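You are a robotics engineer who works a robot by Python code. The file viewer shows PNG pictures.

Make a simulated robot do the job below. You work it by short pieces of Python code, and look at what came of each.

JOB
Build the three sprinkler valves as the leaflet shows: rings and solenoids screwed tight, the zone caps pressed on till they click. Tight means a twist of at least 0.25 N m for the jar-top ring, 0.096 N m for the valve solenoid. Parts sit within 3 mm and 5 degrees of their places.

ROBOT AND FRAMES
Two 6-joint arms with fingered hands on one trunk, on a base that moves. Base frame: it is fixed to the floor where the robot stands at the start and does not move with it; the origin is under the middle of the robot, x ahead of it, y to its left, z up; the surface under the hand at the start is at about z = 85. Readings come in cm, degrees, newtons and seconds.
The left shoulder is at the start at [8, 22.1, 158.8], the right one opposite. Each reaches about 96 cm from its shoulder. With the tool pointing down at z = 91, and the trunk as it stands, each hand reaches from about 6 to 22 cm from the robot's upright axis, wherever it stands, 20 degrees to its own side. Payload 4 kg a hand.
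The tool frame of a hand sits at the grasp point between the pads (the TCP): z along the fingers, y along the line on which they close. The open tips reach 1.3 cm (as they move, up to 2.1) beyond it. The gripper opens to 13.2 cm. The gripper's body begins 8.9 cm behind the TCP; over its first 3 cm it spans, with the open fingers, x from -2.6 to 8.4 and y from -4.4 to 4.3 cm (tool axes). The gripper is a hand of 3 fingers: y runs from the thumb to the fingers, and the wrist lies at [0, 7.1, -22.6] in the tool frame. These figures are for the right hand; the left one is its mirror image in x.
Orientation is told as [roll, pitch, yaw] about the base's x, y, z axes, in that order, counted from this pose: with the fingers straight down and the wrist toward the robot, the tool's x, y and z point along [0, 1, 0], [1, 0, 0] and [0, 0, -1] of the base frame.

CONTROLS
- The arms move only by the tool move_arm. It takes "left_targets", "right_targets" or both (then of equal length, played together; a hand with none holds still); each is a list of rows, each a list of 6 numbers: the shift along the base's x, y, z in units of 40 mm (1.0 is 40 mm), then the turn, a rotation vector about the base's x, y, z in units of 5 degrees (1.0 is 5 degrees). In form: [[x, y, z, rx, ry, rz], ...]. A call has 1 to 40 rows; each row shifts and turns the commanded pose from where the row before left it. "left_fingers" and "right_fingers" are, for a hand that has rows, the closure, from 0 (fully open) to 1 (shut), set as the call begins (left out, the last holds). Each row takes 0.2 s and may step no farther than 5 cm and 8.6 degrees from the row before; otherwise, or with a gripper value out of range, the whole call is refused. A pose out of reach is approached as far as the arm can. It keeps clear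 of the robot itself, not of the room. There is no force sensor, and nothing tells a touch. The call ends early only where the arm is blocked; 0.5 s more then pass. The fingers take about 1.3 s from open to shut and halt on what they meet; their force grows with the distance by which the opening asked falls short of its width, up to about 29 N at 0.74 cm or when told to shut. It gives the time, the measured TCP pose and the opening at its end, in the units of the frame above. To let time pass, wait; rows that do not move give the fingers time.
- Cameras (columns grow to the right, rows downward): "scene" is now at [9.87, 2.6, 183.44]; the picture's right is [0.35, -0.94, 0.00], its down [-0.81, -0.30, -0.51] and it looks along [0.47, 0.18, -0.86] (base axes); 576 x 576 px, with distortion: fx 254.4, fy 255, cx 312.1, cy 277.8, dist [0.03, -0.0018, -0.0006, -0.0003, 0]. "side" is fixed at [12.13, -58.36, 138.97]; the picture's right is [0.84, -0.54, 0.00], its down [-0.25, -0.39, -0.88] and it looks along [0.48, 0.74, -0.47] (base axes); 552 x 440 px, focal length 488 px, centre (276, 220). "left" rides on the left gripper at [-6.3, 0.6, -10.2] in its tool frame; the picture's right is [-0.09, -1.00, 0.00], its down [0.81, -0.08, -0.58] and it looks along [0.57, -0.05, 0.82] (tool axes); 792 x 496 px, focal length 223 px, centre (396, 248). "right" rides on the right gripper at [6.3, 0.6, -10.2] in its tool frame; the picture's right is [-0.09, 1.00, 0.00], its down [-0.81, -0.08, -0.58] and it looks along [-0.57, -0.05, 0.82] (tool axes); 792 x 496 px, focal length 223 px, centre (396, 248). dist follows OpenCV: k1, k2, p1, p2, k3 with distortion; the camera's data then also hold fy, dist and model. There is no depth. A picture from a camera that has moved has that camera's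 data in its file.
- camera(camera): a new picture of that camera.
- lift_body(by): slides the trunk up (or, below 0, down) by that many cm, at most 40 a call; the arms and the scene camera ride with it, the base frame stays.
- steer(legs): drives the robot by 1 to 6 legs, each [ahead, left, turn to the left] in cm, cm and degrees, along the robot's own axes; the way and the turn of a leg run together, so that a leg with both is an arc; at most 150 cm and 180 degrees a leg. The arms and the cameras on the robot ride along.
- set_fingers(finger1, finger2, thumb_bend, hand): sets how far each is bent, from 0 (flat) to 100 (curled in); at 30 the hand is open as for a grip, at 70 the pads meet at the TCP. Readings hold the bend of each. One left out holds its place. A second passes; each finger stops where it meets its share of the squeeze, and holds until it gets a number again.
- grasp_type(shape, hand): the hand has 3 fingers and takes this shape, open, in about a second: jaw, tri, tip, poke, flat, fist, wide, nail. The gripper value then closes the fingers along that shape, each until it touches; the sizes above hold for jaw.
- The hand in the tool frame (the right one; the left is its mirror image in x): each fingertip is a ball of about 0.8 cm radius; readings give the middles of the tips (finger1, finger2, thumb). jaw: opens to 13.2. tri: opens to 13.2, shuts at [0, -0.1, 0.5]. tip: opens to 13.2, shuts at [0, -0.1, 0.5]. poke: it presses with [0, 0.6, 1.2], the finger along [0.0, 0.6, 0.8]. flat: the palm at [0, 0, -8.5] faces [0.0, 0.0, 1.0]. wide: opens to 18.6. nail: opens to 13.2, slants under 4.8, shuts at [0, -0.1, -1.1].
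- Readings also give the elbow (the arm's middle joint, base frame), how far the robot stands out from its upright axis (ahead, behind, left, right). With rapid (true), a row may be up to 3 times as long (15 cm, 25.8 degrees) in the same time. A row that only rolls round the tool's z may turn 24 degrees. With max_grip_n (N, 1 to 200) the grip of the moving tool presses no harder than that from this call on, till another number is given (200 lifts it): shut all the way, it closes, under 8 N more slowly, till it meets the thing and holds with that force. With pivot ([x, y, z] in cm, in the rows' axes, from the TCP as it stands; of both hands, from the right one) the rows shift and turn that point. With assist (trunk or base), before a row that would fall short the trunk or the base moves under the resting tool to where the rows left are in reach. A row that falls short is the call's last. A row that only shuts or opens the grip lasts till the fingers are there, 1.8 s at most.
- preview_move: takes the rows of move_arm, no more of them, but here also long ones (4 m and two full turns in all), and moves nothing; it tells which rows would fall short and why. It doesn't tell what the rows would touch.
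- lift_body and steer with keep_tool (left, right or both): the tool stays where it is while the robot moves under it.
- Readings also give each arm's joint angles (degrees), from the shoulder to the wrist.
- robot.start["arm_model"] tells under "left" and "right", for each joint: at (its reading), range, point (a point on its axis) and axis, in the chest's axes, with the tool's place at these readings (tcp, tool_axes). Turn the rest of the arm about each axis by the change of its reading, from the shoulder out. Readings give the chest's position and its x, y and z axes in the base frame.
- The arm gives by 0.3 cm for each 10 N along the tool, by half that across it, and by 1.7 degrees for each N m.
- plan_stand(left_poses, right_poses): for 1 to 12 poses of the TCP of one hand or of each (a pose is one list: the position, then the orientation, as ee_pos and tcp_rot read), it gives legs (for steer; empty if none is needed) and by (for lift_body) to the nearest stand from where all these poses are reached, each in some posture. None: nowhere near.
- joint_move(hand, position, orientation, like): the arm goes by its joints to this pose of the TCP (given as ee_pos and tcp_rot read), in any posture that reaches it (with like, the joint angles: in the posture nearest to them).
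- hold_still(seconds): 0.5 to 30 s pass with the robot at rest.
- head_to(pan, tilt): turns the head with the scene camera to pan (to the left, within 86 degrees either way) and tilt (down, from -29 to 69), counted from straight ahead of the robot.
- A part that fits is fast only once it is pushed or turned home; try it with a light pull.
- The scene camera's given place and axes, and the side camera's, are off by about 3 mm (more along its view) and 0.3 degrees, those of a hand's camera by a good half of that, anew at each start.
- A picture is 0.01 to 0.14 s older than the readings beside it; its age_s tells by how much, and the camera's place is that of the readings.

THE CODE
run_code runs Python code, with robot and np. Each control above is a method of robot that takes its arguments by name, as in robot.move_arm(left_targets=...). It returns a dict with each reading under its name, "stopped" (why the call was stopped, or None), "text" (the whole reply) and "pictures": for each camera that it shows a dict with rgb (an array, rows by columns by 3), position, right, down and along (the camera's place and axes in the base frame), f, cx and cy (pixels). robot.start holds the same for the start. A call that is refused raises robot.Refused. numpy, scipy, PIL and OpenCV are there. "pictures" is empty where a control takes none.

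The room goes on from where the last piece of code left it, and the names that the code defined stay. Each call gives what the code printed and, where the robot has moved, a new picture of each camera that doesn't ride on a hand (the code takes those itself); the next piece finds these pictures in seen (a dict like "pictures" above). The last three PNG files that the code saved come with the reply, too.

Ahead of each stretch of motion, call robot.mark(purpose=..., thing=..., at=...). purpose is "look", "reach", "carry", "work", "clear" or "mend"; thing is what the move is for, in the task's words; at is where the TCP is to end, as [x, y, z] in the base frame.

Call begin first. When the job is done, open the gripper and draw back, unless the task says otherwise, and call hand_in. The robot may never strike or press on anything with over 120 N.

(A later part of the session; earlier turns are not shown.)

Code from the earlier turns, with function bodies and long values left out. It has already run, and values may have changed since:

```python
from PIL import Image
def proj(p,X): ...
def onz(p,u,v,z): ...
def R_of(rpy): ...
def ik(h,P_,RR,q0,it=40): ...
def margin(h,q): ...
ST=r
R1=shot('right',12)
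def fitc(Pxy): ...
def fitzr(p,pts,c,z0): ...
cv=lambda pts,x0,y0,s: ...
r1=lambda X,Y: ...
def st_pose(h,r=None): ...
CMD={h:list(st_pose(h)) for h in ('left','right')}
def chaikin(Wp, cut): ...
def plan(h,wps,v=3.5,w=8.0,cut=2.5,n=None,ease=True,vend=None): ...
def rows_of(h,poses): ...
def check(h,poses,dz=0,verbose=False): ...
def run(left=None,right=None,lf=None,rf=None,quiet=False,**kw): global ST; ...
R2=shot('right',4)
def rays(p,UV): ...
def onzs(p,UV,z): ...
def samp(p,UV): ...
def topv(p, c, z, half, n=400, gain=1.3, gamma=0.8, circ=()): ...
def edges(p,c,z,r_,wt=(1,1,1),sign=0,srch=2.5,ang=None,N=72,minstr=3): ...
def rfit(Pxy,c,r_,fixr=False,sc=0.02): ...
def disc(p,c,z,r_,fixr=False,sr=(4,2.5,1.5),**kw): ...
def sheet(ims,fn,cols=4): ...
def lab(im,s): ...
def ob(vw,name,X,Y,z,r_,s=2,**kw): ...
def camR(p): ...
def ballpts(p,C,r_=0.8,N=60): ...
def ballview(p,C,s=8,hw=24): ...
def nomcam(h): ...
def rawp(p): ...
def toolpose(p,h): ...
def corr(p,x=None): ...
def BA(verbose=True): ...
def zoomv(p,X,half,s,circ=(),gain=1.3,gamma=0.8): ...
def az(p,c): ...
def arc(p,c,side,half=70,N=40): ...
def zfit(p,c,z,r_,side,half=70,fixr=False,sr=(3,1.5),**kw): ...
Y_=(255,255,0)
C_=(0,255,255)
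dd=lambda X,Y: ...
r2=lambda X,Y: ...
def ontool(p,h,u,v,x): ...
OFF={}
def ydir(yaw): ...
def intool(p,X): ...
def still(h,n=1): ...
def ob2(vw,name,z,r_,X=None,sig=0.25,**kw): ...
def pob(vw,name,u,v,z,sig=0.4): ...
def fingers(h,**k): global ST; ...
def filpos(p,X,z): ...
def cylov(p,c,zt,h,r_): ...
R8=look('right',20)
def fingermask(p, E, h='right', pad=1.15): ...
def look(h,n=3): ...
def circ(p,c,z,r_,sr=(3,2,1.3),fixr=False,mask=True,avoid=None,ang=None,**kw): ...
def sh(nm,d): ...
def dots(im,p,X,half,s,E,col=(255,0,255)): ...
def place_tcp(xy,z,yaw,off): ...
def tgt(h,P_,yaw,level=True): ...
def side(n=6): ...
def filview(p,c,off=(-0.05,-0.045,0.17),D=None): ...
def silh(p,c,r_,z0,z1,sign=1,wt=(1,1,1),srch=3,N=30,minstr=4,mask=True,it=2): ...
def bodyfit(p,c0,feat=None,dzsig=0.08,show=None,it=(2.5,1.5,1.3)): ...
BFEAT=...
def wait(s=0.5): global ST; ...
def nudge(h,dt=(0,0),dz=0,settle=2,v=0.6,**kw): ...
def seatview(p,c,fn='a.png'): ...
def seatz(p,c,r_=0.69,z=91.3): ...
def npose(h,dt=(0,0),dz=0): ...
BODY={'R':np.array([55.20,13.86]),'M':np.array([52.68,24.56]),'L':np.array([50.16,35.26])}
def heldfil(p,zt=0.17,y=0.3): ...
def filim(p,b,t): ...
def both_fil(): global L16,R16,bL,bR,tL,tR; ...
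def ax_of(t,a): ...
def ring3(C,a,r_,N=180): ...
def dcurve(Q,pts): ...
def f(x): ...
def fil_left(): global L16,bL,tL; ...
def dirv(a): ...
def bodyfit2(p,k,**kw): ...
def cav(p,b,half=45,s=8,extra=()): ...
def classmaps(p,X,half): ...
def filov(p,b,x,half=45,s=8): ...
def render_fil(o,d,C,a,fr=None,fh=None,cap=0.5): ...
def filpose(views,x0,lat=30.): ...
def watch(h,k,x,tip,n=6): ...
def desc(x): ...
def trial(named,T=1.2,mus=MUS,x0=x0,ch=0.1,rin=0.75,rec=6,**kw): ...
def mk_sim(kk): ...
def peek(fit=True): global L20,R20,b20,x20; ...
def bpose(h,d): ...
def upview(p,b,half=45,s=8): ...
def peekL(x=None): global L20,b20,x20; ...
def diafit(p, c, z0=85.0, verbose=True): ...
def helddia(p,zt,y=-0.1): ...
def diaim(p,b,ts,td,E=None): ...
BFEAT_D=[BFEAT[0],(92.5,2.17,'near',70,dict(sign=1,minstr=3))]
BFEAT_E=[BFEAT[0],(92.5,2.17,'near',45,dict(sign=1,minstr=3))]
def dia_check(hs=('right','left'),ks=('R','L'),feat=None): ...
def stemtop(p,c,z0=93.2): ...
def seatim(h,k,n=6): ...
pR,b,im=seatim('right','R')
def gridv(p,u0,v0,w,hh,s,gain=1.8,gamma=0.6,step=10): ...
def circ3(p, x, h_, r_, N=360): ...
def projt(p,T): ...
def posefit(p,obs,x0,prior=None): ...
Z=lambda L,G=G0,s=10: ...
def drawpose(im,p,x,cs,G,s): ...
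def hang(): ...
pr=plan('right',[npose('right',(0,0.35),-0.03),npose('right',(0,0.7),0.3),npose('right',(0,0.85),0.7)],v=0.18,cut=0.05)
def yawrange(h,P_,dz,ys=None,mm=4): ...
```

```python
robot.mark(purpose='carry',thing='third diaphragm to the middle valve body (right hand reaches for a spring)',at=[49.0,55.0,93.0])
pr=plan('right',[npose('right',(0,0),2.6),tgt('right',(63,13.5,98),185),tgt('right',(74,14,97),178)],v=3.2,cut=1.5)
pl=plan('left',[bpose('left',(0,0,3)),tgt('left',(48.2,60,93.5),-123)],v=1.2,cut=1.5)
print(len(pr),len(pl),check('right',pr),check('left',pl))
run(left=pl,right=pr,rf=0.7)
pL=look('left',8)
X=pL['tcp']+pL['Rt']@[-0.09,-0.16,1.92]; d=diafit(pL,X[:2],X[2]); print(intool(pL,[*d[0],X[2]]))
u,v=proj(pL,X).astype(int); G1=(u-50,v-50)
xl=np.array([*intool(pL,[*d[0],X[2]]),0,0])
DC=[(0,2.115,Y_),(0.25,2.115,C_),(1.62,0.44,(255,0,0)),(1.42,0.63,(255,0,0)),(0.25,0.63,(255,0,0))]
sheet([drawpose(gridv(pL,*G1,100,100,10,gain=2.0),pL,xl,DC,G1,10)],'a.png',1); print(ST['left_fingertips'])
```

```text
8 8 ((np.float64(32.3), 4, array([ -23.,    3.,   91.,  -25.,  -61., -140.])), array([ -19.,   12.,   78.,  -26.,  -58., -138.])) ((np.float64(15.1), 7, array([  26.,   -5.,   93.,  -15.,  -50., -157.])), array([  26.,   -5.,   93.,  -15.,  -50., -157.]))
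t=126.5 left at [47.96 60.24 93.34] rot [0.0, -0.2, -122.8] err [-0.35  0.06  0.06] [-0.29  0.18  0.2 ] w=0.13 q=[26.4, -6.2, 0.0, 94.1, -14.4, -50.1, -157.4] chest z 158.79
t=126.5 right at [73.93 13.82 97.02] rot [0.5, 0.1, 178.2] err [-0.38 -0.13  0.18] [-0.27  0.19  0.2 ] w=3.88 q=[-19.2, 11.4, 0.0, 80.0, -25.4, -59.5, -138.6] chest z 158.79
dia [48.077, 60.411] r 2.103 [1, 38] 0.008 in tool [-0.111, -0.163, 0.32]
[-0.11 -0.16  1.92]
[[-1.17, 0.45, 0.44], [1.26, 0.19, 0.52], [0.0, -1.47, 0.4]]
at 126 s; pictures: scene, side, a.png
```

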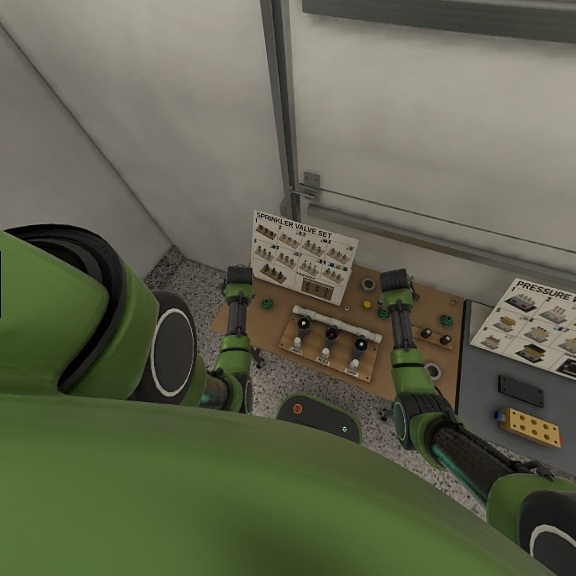

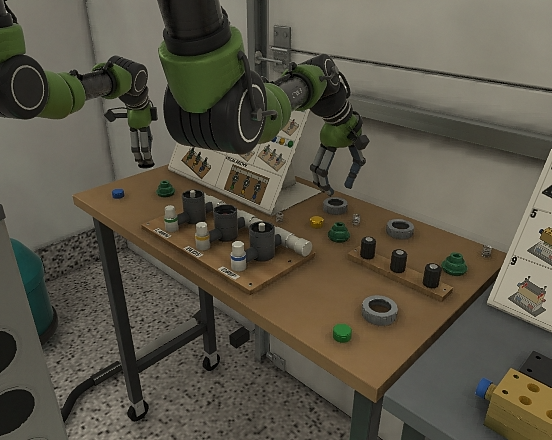

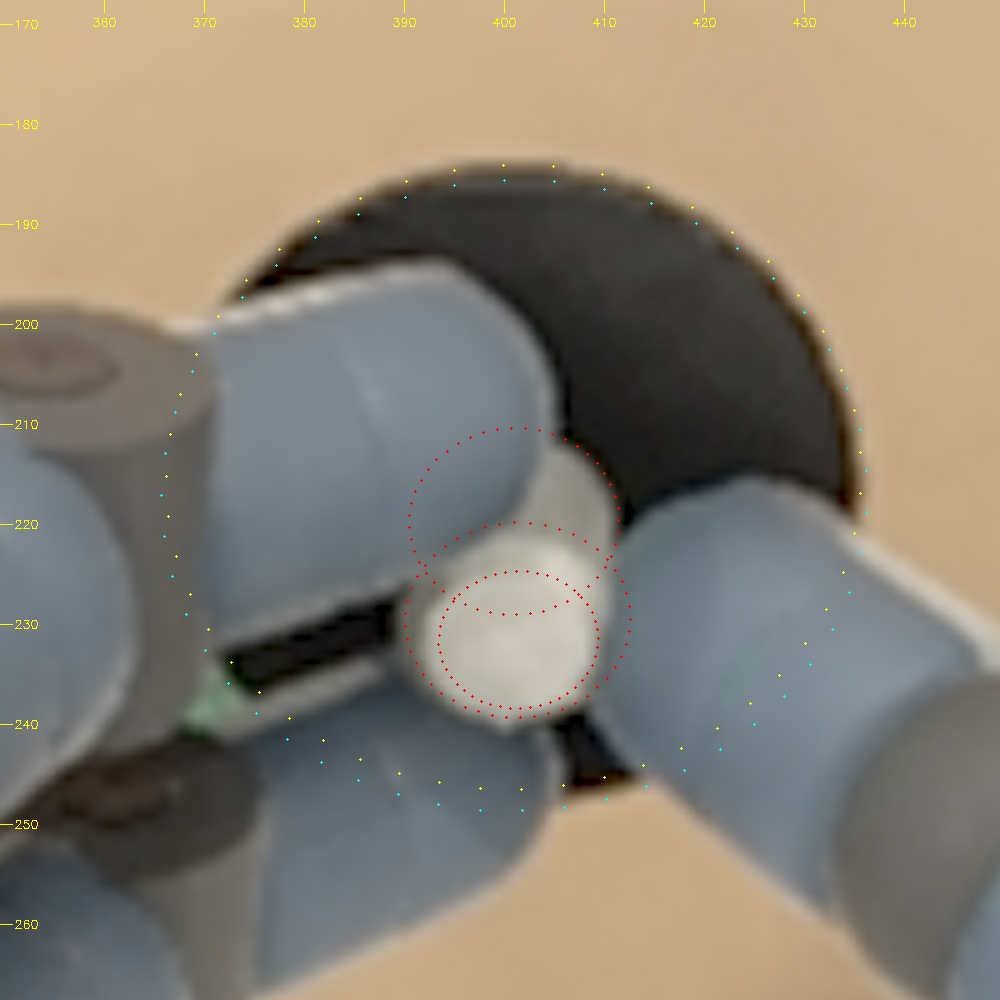

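```python
R20=look('right',8); Image.fromarray(R20['rgb']).save('b.png')
ims=[]
for P_ in [(67.2,25.9,86.2),(82.3,15.3,86.2),(95,-9.7,86.2),(74.04,12.56,86.5)]:
    q=proj(R20,P_); print(q)
    if 30<q[0]<760 and 30<q[1]<470: ims.append(gridv(R20,int(q[0])-30,int(q[1])-30,60,60,10,gain=1.3,gamma=0.8))
sheet(ims,'a.png',3 if len(ims)==3 else 2)
print(BFEAT,BFEAT_D,BFEAT_E)
```

```text
[464.94 264.91]
[315.56 197.37]
[-203.21 -360.64]
[394.8  158.11]
[(86.2, 2.5, 'near', 55, {'wt': (1, 0, -1), 'sign': 1, 'minstr': 1.5}), (92.5, 2.17, 'near', 110, {'sign': 1, 'minstr': 3}), (92.55, 2.48, 'far', 85, {'wt': (1, 0, -1), 'sign': 1, 'minstr': 3})] [(86.2, 2.5, 'near', 55, {'wt': (1, 0, -1), 'sign': 1, 'minstr': 1.5}), (92.5, 2.17, 'near', 70, {'sign': 1, 'minstr': 3})] [(86.2, 2.5, 'near', 55, {'wt': (1, 0, -1), 'sign': 1, 'minstr': 1.5}), (92.5, 2.17, 'near', 45, {'sign': 1, 'minstr': 3})]
at 126 s; pictures: b.png, a.png
```

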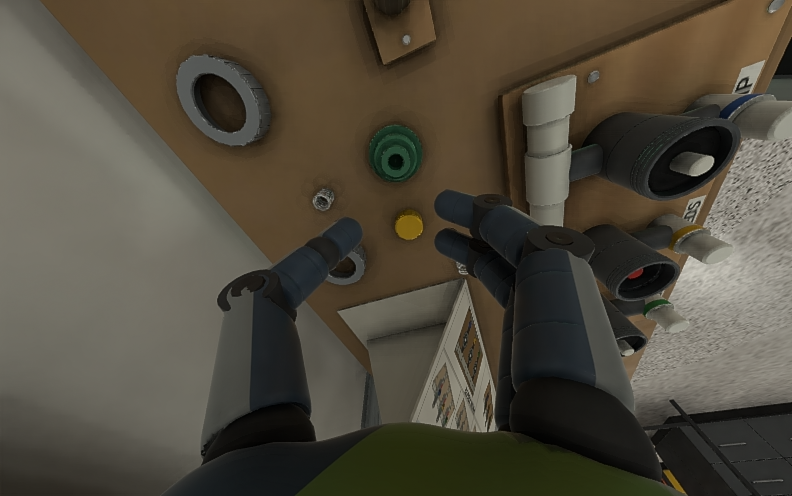

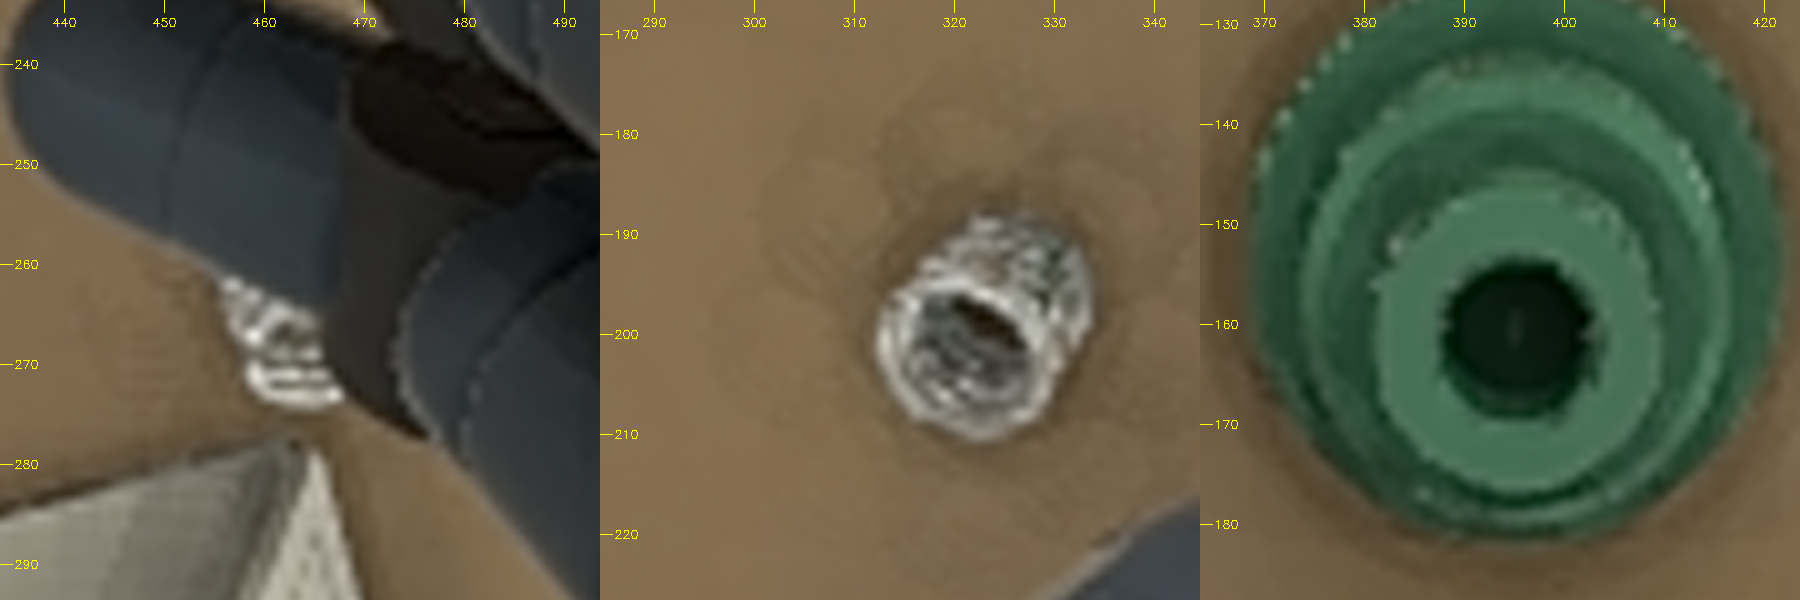

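```python
print(onz(R20,325.6,196.2,85.05))
for z in (86.8,87.0,87.2,87.4,87.6):
    c=onz(R20,321.3,202.5,z); d=disc(R20,c,z,0.88,sign=-1,wt=(0,0.3,1),ang=arc(R20,c,'far',110,50),sr=(2,1.3)); print(z,c.round(2),d['c'].round(2),round(d['r'],3),d['n'])
c=onz(R20,325.6,196.2,85.05); d=disc(R20,c,85.08,0.88,sign=-1,wt=(-0.5,0,1),ang=arc(R20,c,'near',90,50),sr=(2,1.3),fixr=True,minstr=1); print(d['c'],d['n'])
# bonnet M
G=np.array([74.04,12.56])
for z in (88.1,88.3,88.5):
    d=disc(R20,onz(R20,395.3,161.3,z),z,0.62,sign=1,sr=(2,1.3)); d2=disc(R20,d['c'],z,1.25,sign=-1,ang=arc(R20,G,'far',120,50),sr=(3,1.3)); print(z,d['c'].round(3),round(d['r'],3),d2['c'].round(3),round(d2['r'],3))
for z in (85.0,85.3,85.6):
    d=disc(R20,G,z,2.4,wt=(1,-1,0),sign=1,ang=arc(R20,G,'near',100,50)); print('near',z,d['c'].round(3),round(d['r'],3))
ims=[]
for p in (corr(R1),corr(R2),corr(R8)):
    q=proj(p,[*G,86.5]); print(q, np.round(p['position'],1))
    if 30<q[0]<760 and 30<q[1]<470: ims.append(gridv(p,int(q[0])-30,int(q[1])-30,60,60,10,gain=1.6,gamma=0.8))
q=proj(pR,[*G,86.5]); ims.append(gridv(pR,int(q[0])-60,int(q[1])-60,120,120,5,gain=1.6,gamma=0.8))
sS=side(8); q=proj(sS,[*G,86.5]); ims.append(gridv(sS,int(q[0])-20,int(q[1])-20,40,40,15,gain=1.6,gamma=0.8))
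sheet(ims,'a.png',3)
```

```text
[81.71 15.71 85.05]
86.8 [81.66 15.67 86.8 ] [81.65 15.71] 0.846 47
87.0 [81.58 15.59 87.  ] [81.57 15.63] 0.838 47
87.2 [81.5  15.52 87.2 ] [81.49 15.56] 0.831 47
87.4 [81.42 15.44 87.4 ] [81.41 15.48] 0.821 47
87.6 [81.34 15.37 87.6 ] [81.33 15.41] 0.813 47
[81.7  15.79] 32
88.1 [73.95 12.53] 0.644 [73.96 12.57] 1.183
88.3 [73.95 12.49] 0.638 [73.95 12.52] 1.171
88.5 [73.94 12.44] 0.631 [73.94 12.47] 1.158
near 85.0 [73.99 12.67] 2.526
near 85.3 [73.98 12.61] 2.492
near 85.6 [73.97 12.54] 2.457
[369.56 167.45] [ 75.6  18.9 108.8]
[391.65 325.37] [ 65.3  -8.2 102.8]
[ 75.06 -83.5 ] [ 53.7  18.7 109.3]
at 126 s; pictures: a.png
```

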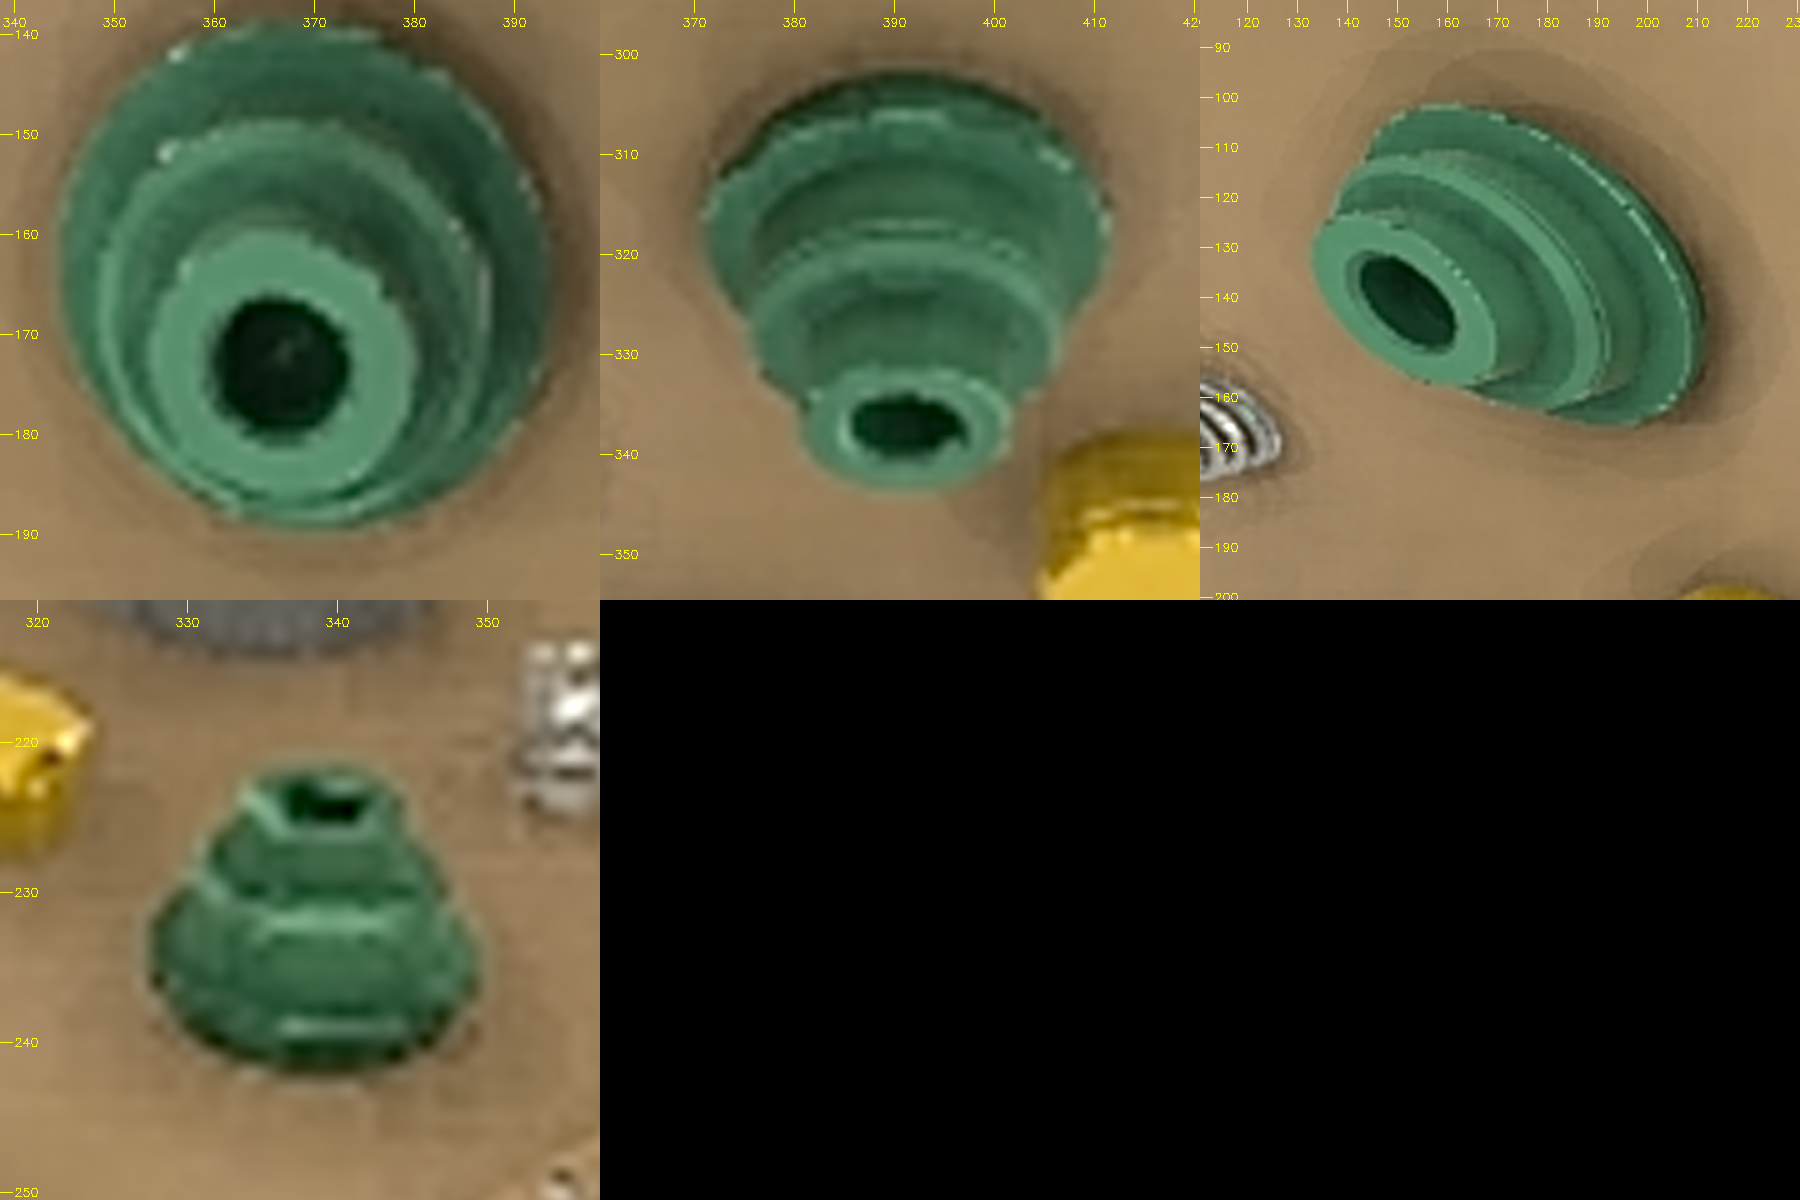

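```python
robot.mark(purpose='reach',thing='spring (left hand carries third diaphragm to middle body)',at=[81.7,15.7,89.5])
b4={h:np.array(ST[h+'_ee_pos']) for h in ('left','right')}
r=robot.lift_body(by=-12,keep_tool='both'); ST=r
print(r['stopped'],r['time_s'],r['chest position'],r['trunk travel left (down, up)'])
for h in ('left','right'): print(h,b4[h],r[h+'_ee_pos'],r[h+'_tcp_rot'],CMD[h][0],r[h+'_joint angles'],r[h+'_gripper_width'])
print(r['text'][:700])
```

```text
None 128.9 [15.98, 9.36, 146.73] [-72.0, 12.0]
left [47.96 60.24 93.34] [48.21, 60.13, 93.47] [0.0, -0.2, -122.8] [48.31 60.18 93.28] [26.4, -5.6, 0.0, 113.8, -11.6, -69.8, -162.6] 0.07
right [73.93 13.82 97.02] [73.98, 13.87, 97.03] [0.3, -0.1, 178.1] [74.31 13.95 96.84] [-19.3, 13.0, 0.0, 98.0, -22.3, -77.3, -147.0] 3.88
time_s: 128.9
left_ee_pos: [48.21, 60.13, 93.47]
left_tcp_rot: [0.0, -0.2, -122.8]
left_gripper_width: 0.07
left_shape: jaw
left_bend: [71.0, 72.0, 67.0]
left_fingertips: [[-1.17, 0.45, 0.44], [1.14, 0.22, 0.54], [0.03, -1.62, 0.49]]
left_joint angles: [26.4, -5.6, 0.0, 113.8, -11.6, -69.8, -162.6]
left_elbow: [18.38, 32.51, 109.05]
right_ee_pos: [73.98, 13.87, 97.03]
right_tcp_rot: [0.3, -0.1, 178.1]
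right_gripper_width: 3.88
right_shape: jaw
right_bend: [58.0, 58.0, 58.0]
right_fingertips: [[1.21, 2.79, 0.48], [-1.15, 2.83, 0.54], [0.01, -2.87, 0.41]]
right_joint angles: [-19.3, 13.0, 0.0, 98.0, -22.3, -77.3, -147.0]
right_elbow: [39.22, -3.83, 111.22]
trunk travel left (down, up): [-72.0,
at 129 s; pictures: scene, side
```

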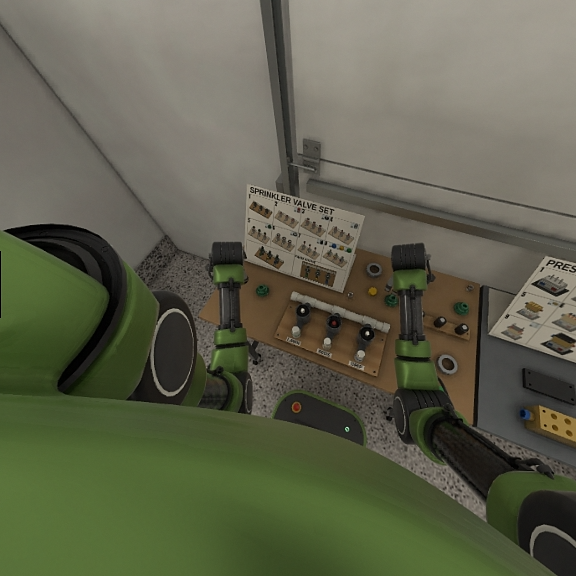

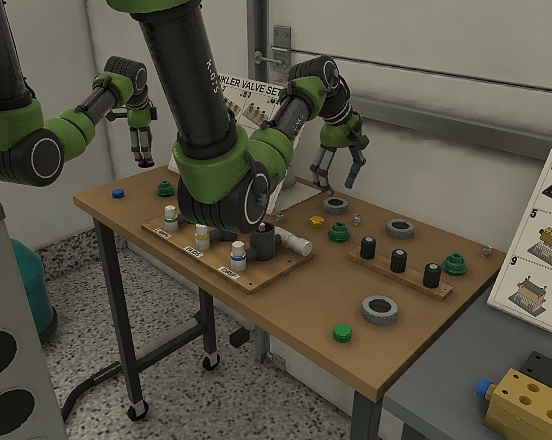

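```python
OFF['right']=np.array([-0.25,-0.05,0.17]); OFF['left']=np.array([0.1,0.0,0.2])
robot.mark(purpose='carry',thing='third diaphragm to the middle valve body',at=[52.6,24.5,95.1])
Pm=place_tcp(BODY['M']+[0.0,-0.1],95.15,-151.5,(-0.11,-0.163))
pl=plan('left',[tgt('left',(49.3,48,97.5),-133),tgt('left',(52.0,28,97.5),-149),tgt('left',Pm,-151.5)],v=3.5,cut=2.5)
pr=plan('right',[tgt('right',(80.5,15.5,93),178),tgt('right',place_tcp((81.7,15.75),89.8,178,(0,0.1)),178)],v=2.0)
print(len(pl),len(pr),check('left',pl),check('right',pr))
run(left=pl+[pl[-1]]*2,right=pr,rf=0.74)
pL=look('left',8); b=bodyfit2(pL,'M',feat=[BFEAT[0]],dzsig=0.01)
pR=look('right',8)
im=drawpose(gridv(pL,*G1,100,100,9,gain=2.0),pL,xl,DC,G1,9)
im=drawpose(im,pL,np.r_[b['tool'],0,0],[(0,2.17,(0,255,0)),(0.05,2.48,(0,255,0)),(-6.3,2.5,(255,0,255))],G1,9)
q=proj(pR,[81.7,15.75,86]); G2=(int(q[0])-30,int(q[1])-30)
im2=drawpose(gridv(pR,*G2,60,60,15,gain=1.2,gamma=0.9),pR,np.r_[intool(pR,[81.7,15.75,85]),0,0],[(0.08,0.85,Y_),(1.7,0.85,C_)],G2,15)
sheet([im,im2],'a.png',2)
```

```text
12 7 ((np.float64(10.2), 0, array([  24.,   -7.,  115.,  -12.,  -70., -162.])), array([ -36.,  -10.,  121.,  -30.,  -83., -133.])) ((np.float64(25.5), 0, array([ -19.,   15.,   94.,  -22.,  -75., -146.])), array([ -16.,   25.,   68.,  -23.,  -59., -142.]))
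t=131.8 left at [52.24 24.56 95.05] rot [0.0, 0.5, -151.4] err [-0.25  0.27  0.1 ] [ 0.14 -0.24  0.1 ] w=0.07 q=[-36.5, -11.4, 0.0, 121.9, -30.8, -83.4, -132.4] chest z 146.8
t=131.8 right at [81.9  15.84 89.83] rot [0.2, 0.0, 178.1] err [-0.15  0.04  0.2 ] [-0.25  0.38  0.1 ] w=3.4 q=[-16.4, 23.7, 0.0, 70.3, -23.2, -60.4, -142.7] chest z 146.8
body [52.658, 24.415] dz 0.0 [(36, 0.001)] in tool [0.104, -0.433, 2.623]
at 132 s; pictures: scene, side, a.png
```

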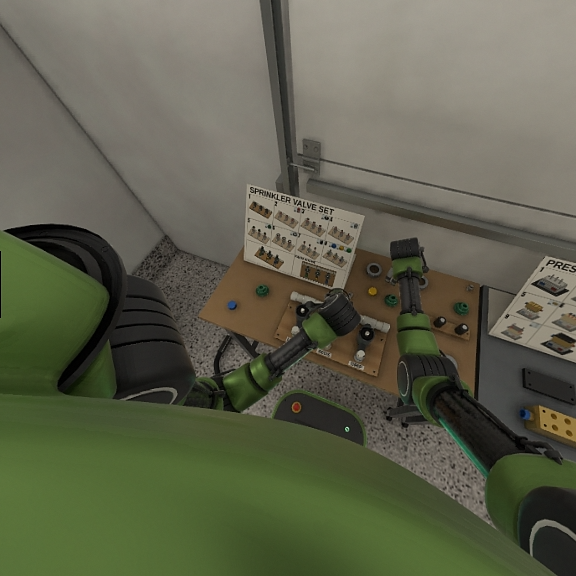

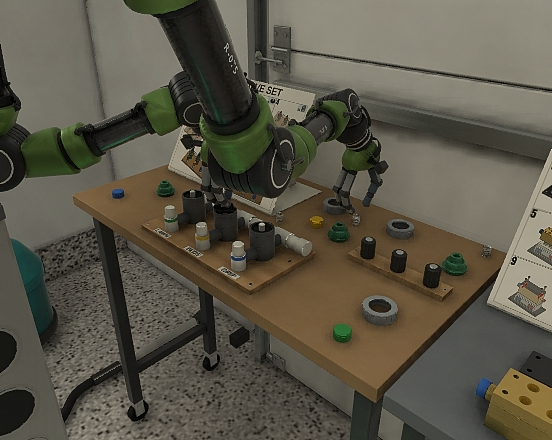

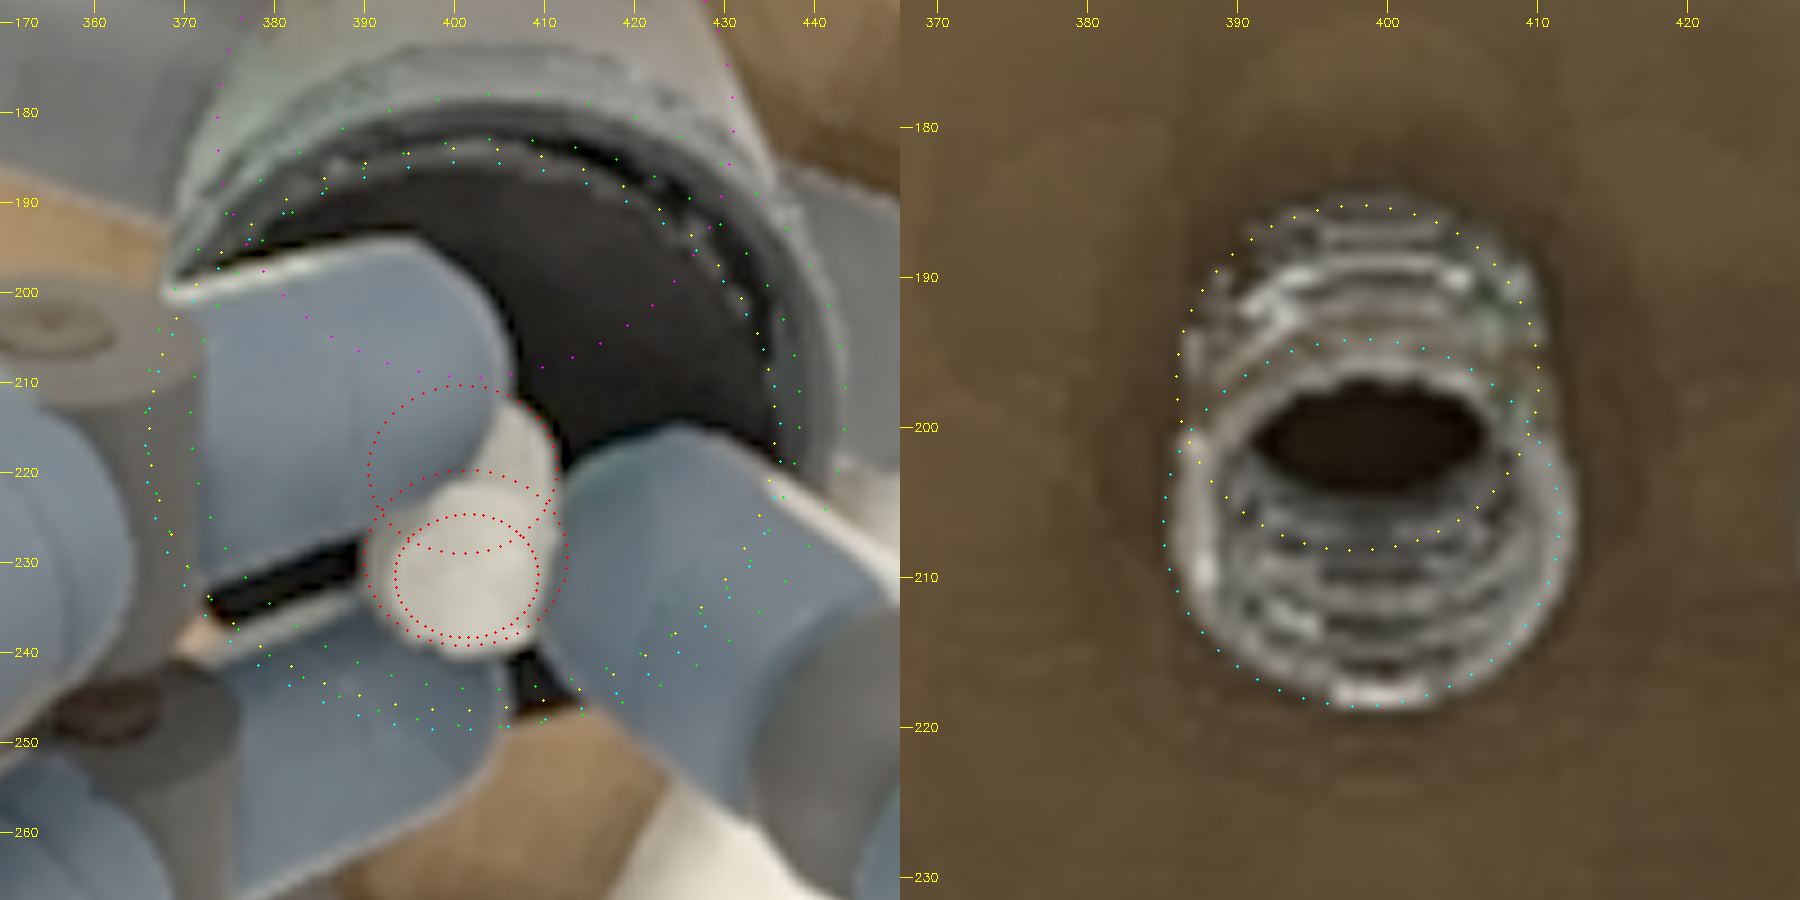

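```python
def sprfit(p,c,z0=85.0,h_=1.75,verbose=True):
    c=np.array(c[:2],float)
    for s_ in (3,2,1.3):
        Es=[edges(p,c,z0+h_-0.07,0.87,srch=s_,ang=arc(p,c,'far',95,50),sign=-1,wt=(0,0.3,1)),edges(p,c,z0+0.08,0.87,srch=s_,ang=arc(p,c,'near',80,40),sign=-1,wt=(-0.3,0,1),minstr=1.2)]
        Es=[E[fingermask(p,E)] if len(E) else E for E in Es]
        Q=np.vstack([onzs(p,E,z) for E,z in zip(Es,(z0+h_-0.07,z0+0.08)) if len(E)]); c,r_,e=rfit(Q,c,0.87,sc=0.03)
    t=intool(p,[*c,z0+h_])
    if verbose: print('spring',c.round(3).tolist(),'r',round(r_,3),[len(E) for E in Es],round(float(np.median(np.abs(e))),3),'top in tool',t.round(3).tolist())
    return c,t
c,t=sprfit(pR,(81.65,15.75))
pr=plan('right',[npose('right',(t[0],t[1]-0.1),-1.2),npose('right',(t[0],t[1]-0.1),-(t[2]-0.12))],v=0.9,cut=0.3)
pl=plan('left',[npose('left',(0.214,-0.27),-0.35)],v=0.2)
n=max(len(pr),len(pl))+2
run(left=pl+[pl[-1]]*(n-len(pl)),right=pr+[pr[-1]]*(n-len(pr)),rf=0.79)
def lookM():
    pL=look('left',8); b=bodyfit2(pL,'M',feat=[BFEAT[0]],dzsig=0.01)
    im=drawpose(gridv(pL,*G1,100,100,9,gain=2.0),pL,xl,DC,G1,9)
    return pL,b,drawpose(im,pL,np.r_[b['tool'],0,0],[(0,2.17,(0,255,0)),(0.05,2.48,(0,255,0))],G1,9)
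def sprim(p,t,tilt=(0,0),s=15,half=30):
    q=projt(p,[t[0],t[1],t[2]+0.8]).ravel(); G=(int(q[0])-half,int(q[1])-half)
    return drawpose(gridv(p,*G,2*half,2*half,s,gain=1.2,gamma=0.9),p,np.r_[t+[0,0,1.75],tilt],[(0.08,0.87,Y_),(1.68,0.87,C_)],G,s)
pL,b,im=lookM(); pR=look('right',8); c,t=sprfit(pR,c)
sheet([im,sprim(pR,t)],'a.png',2); print(ST['right_fingertips'])
```

```text
spring [81.613, 15.778] r 0.873 [50, 33] 0.014 top in tool [0.107, 0.176, 3.078]
t=133.3 left at [52.61 24.34 94.72] rot [0.0, 0.4, -151.4] err [-0.22  0.11  0.12] [ 0.1  -0.16  0.1 ] w=0.07 q=[-36.4, -10.9, 0.0, 120.8, -30.7, -82.9, -132.1] chest z 146.8
t=133.3 right at [81.79 15.45 86.92] rot [0.1, 0.1, 178.1] err [-0.18 -0.24  0.25] [-0.15  0.28  0.1 ] w=2.64 q=[-16.2, 23.8, 0.0, 65.2, -24.3, -55.8, -140.5] chest z 146.8
body [52.672, 24.573] dz 0.0 [(38, 0.005)] in tool [-0.244, -0.17, 2.317]
spring [81.705, 15.69] r 0.885 [48, 36] 0.012 top in tool [-0.133, 0.079, 0.098]
[[1.25, 2.21, 0.58], [-1.25, 2.27, 0.44], [-0.05, -2.25, 0.45]]
at 133 s; pictures: scene, side, a.png
```

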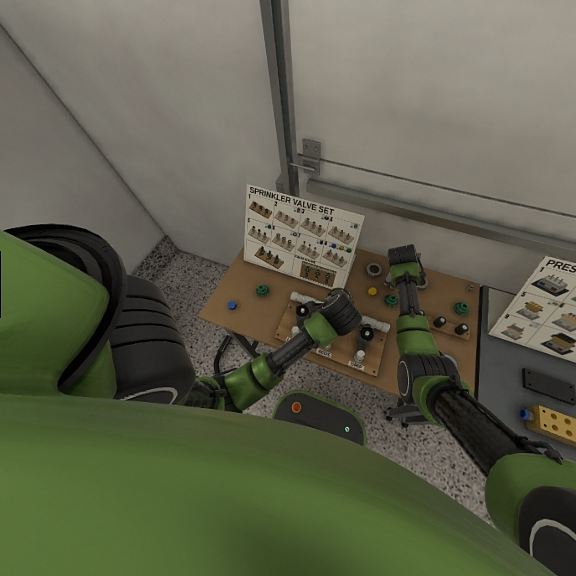

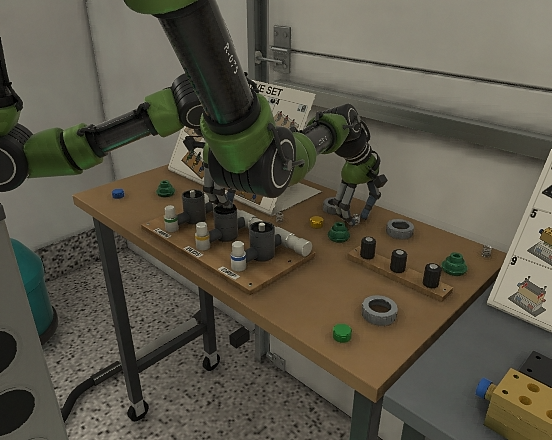

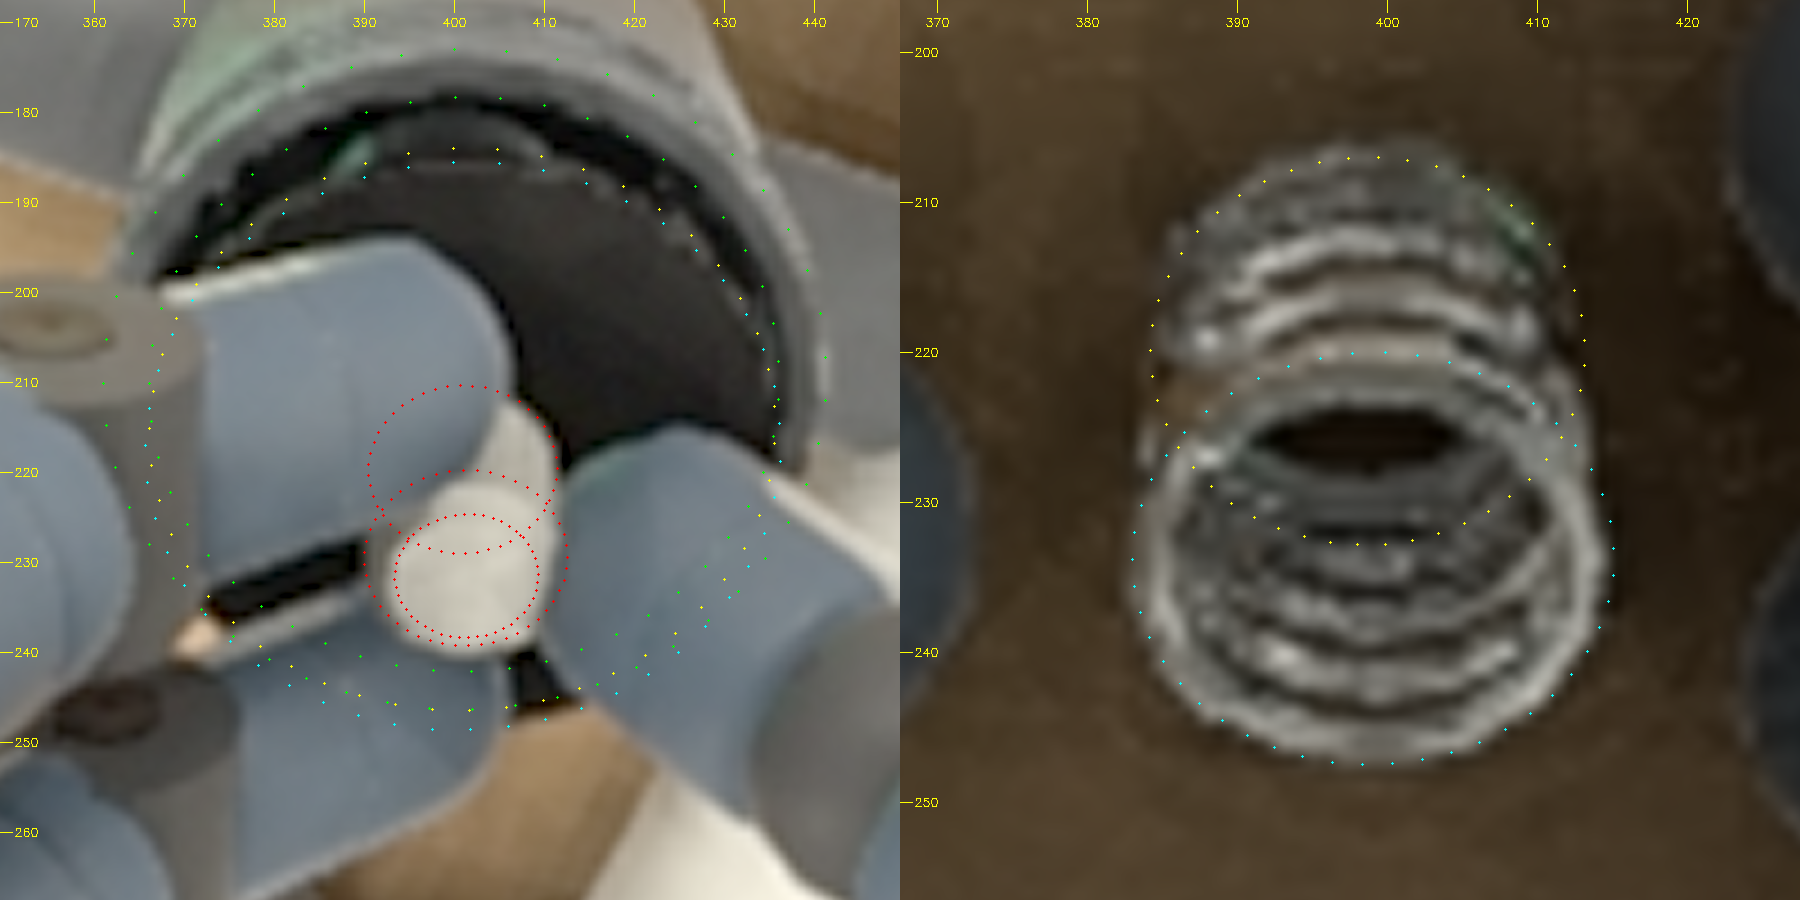

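```python
pr=plan('right',[npose('right',(-0.1,0),0)],n=1); pl=plan('left',[npose('left',(-0.11,0),-0.1)],n=2)
n=10
run(left=pl+[pl[-1]]*(n-len(pl)),right=pr+[pr[-1]]*(n-len(pr)),rf=1.0,max_grip_n=2)
pL,b,im=lookM(); pR=look('right',8); c,t=sprfit(pR,c)
sheet([im,sprim(pR,t)],'a.png',2); print(ST['right_fingertips'],ST['right_bend'])
```

```text
t=136.3 left at [52.6  24.34 94.67] rot [0.0, 0.4, -151.4] err [-0.18  0.02  0.17] [ 0.1  -0.16  0.1 ] w=0.0 q=[-36.3, -11.0, 0.0, 121.0, -30.7, -82.9, -132.2] chest z 146.8
t=136.3 right at [81.7  15.61 86.92] rot [0.1, 0.1, 178.1] err [-0.27 -0.18  0.25] [-0.15  0.28  0.1 ] w=0.65 q=[-16.3, 23.9, 0.0, 65.0, -24.4, -55.8, -140.4] chest z 146.8
body [52.779, 24.515] dz 0.0 [(38, -0.001)] in tool [-0.141, -0.174, 2.411]
spring [81.689, 15.75] r 0.819 [8, 2] 0.016 top in tool [-0.11, 0.048, 0.105]
[[1.16, 1.13, 0.6], [-1.15, 1.43, 0.53], [-0.04, -1.19, 0.39]] [68.0, 66.0, 68.0]
at 136 s; pictures: scene, side, a.png
```

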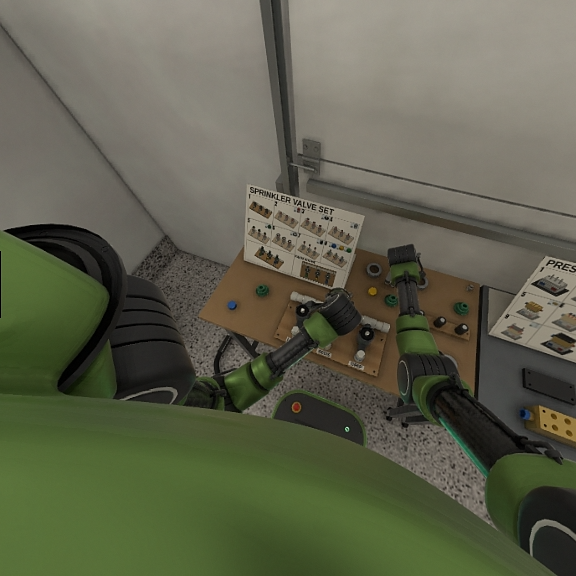

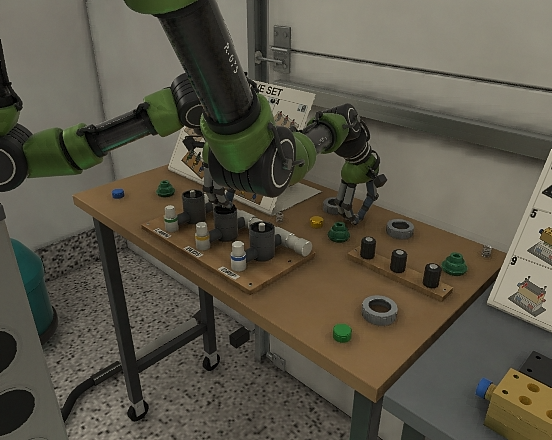

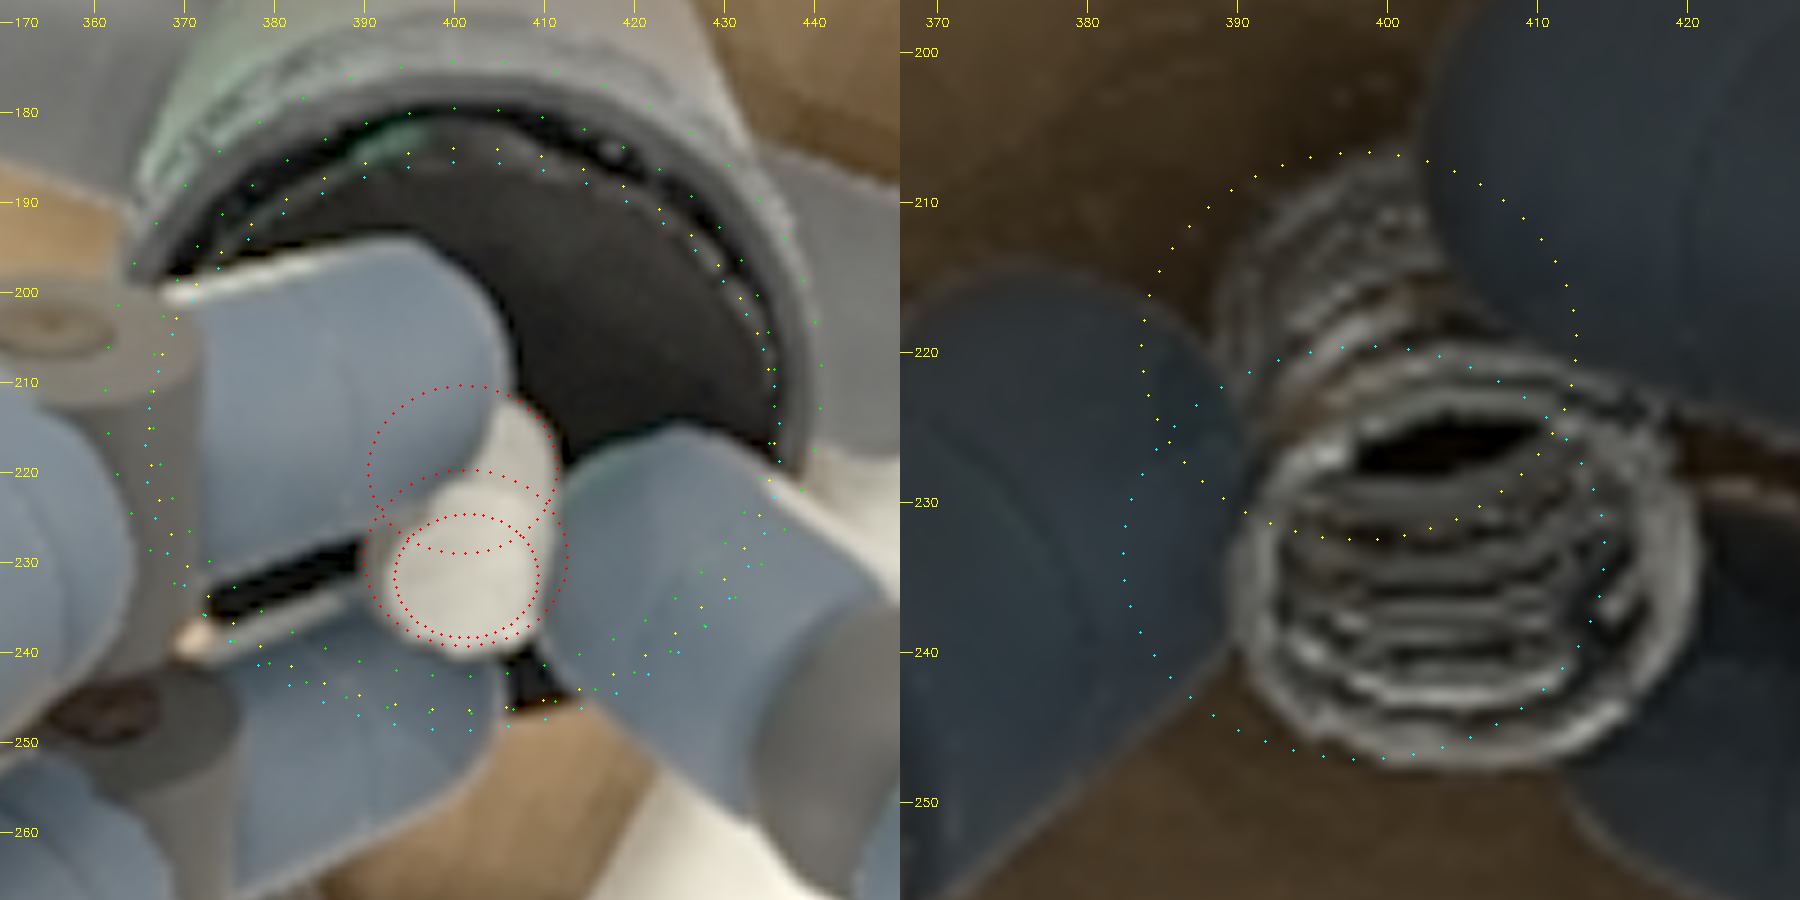

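```python
pl=plan('left',[npose('left',(-0.04,0),-0.62)],v=0.25)
pr=plan('right',[bpose('right',(0,0,2.0)),tgt('right',(79,15,93),179)],v=1.5,cut=1.0)
n=max(len(pl)+2,len(pr))
run(left=pl+[pl[-1]]*(n-len(pl)),right=pr+[pr[-1]]*(n-len(pr)))
pL,b,im=lookM(); pR=look('right',8)
sheet([im,sprim(pR,np.array([-0.11,0.4,0.1]))],'a.png',2); print(ST['right_fingertips'],ST['right_bend'])
```

```text
t=138.0 left at [52.71 24.21 94.24] rot [0.1, 0.6, -151.4] err [-0.05 -0.15  0.36] [ 0.1  -0.38  0.1 ] w=0.0 q=[-36.1, -11.1, 0.0, 120.2, -30.7, -81.9, -131.9] chest z 146.75
t=138.0 right at [79.04 14.97 92.99] rot [-0.5, -0.1, 179.1] err [-0.2  -0.18  0.17] [0.3  0.33 0.1 ] w=0.66 q=[-16.9, 19.0, 0.0, 82.6, -21.1, -67.1, -146.3] chest z 146.75
body [52.711, 24.525] dz 0.0 [(38, 0.001)] in tool [-0.107, -0.055, 1.988]
[[1.16, 1.13, 0.6], [-1.15, 1.43, 0.53], [-0.04, -1.19, 0.39]] [68.0, 66.0, 68.0]
at 138 s; pictures: scene, side, a.png
```

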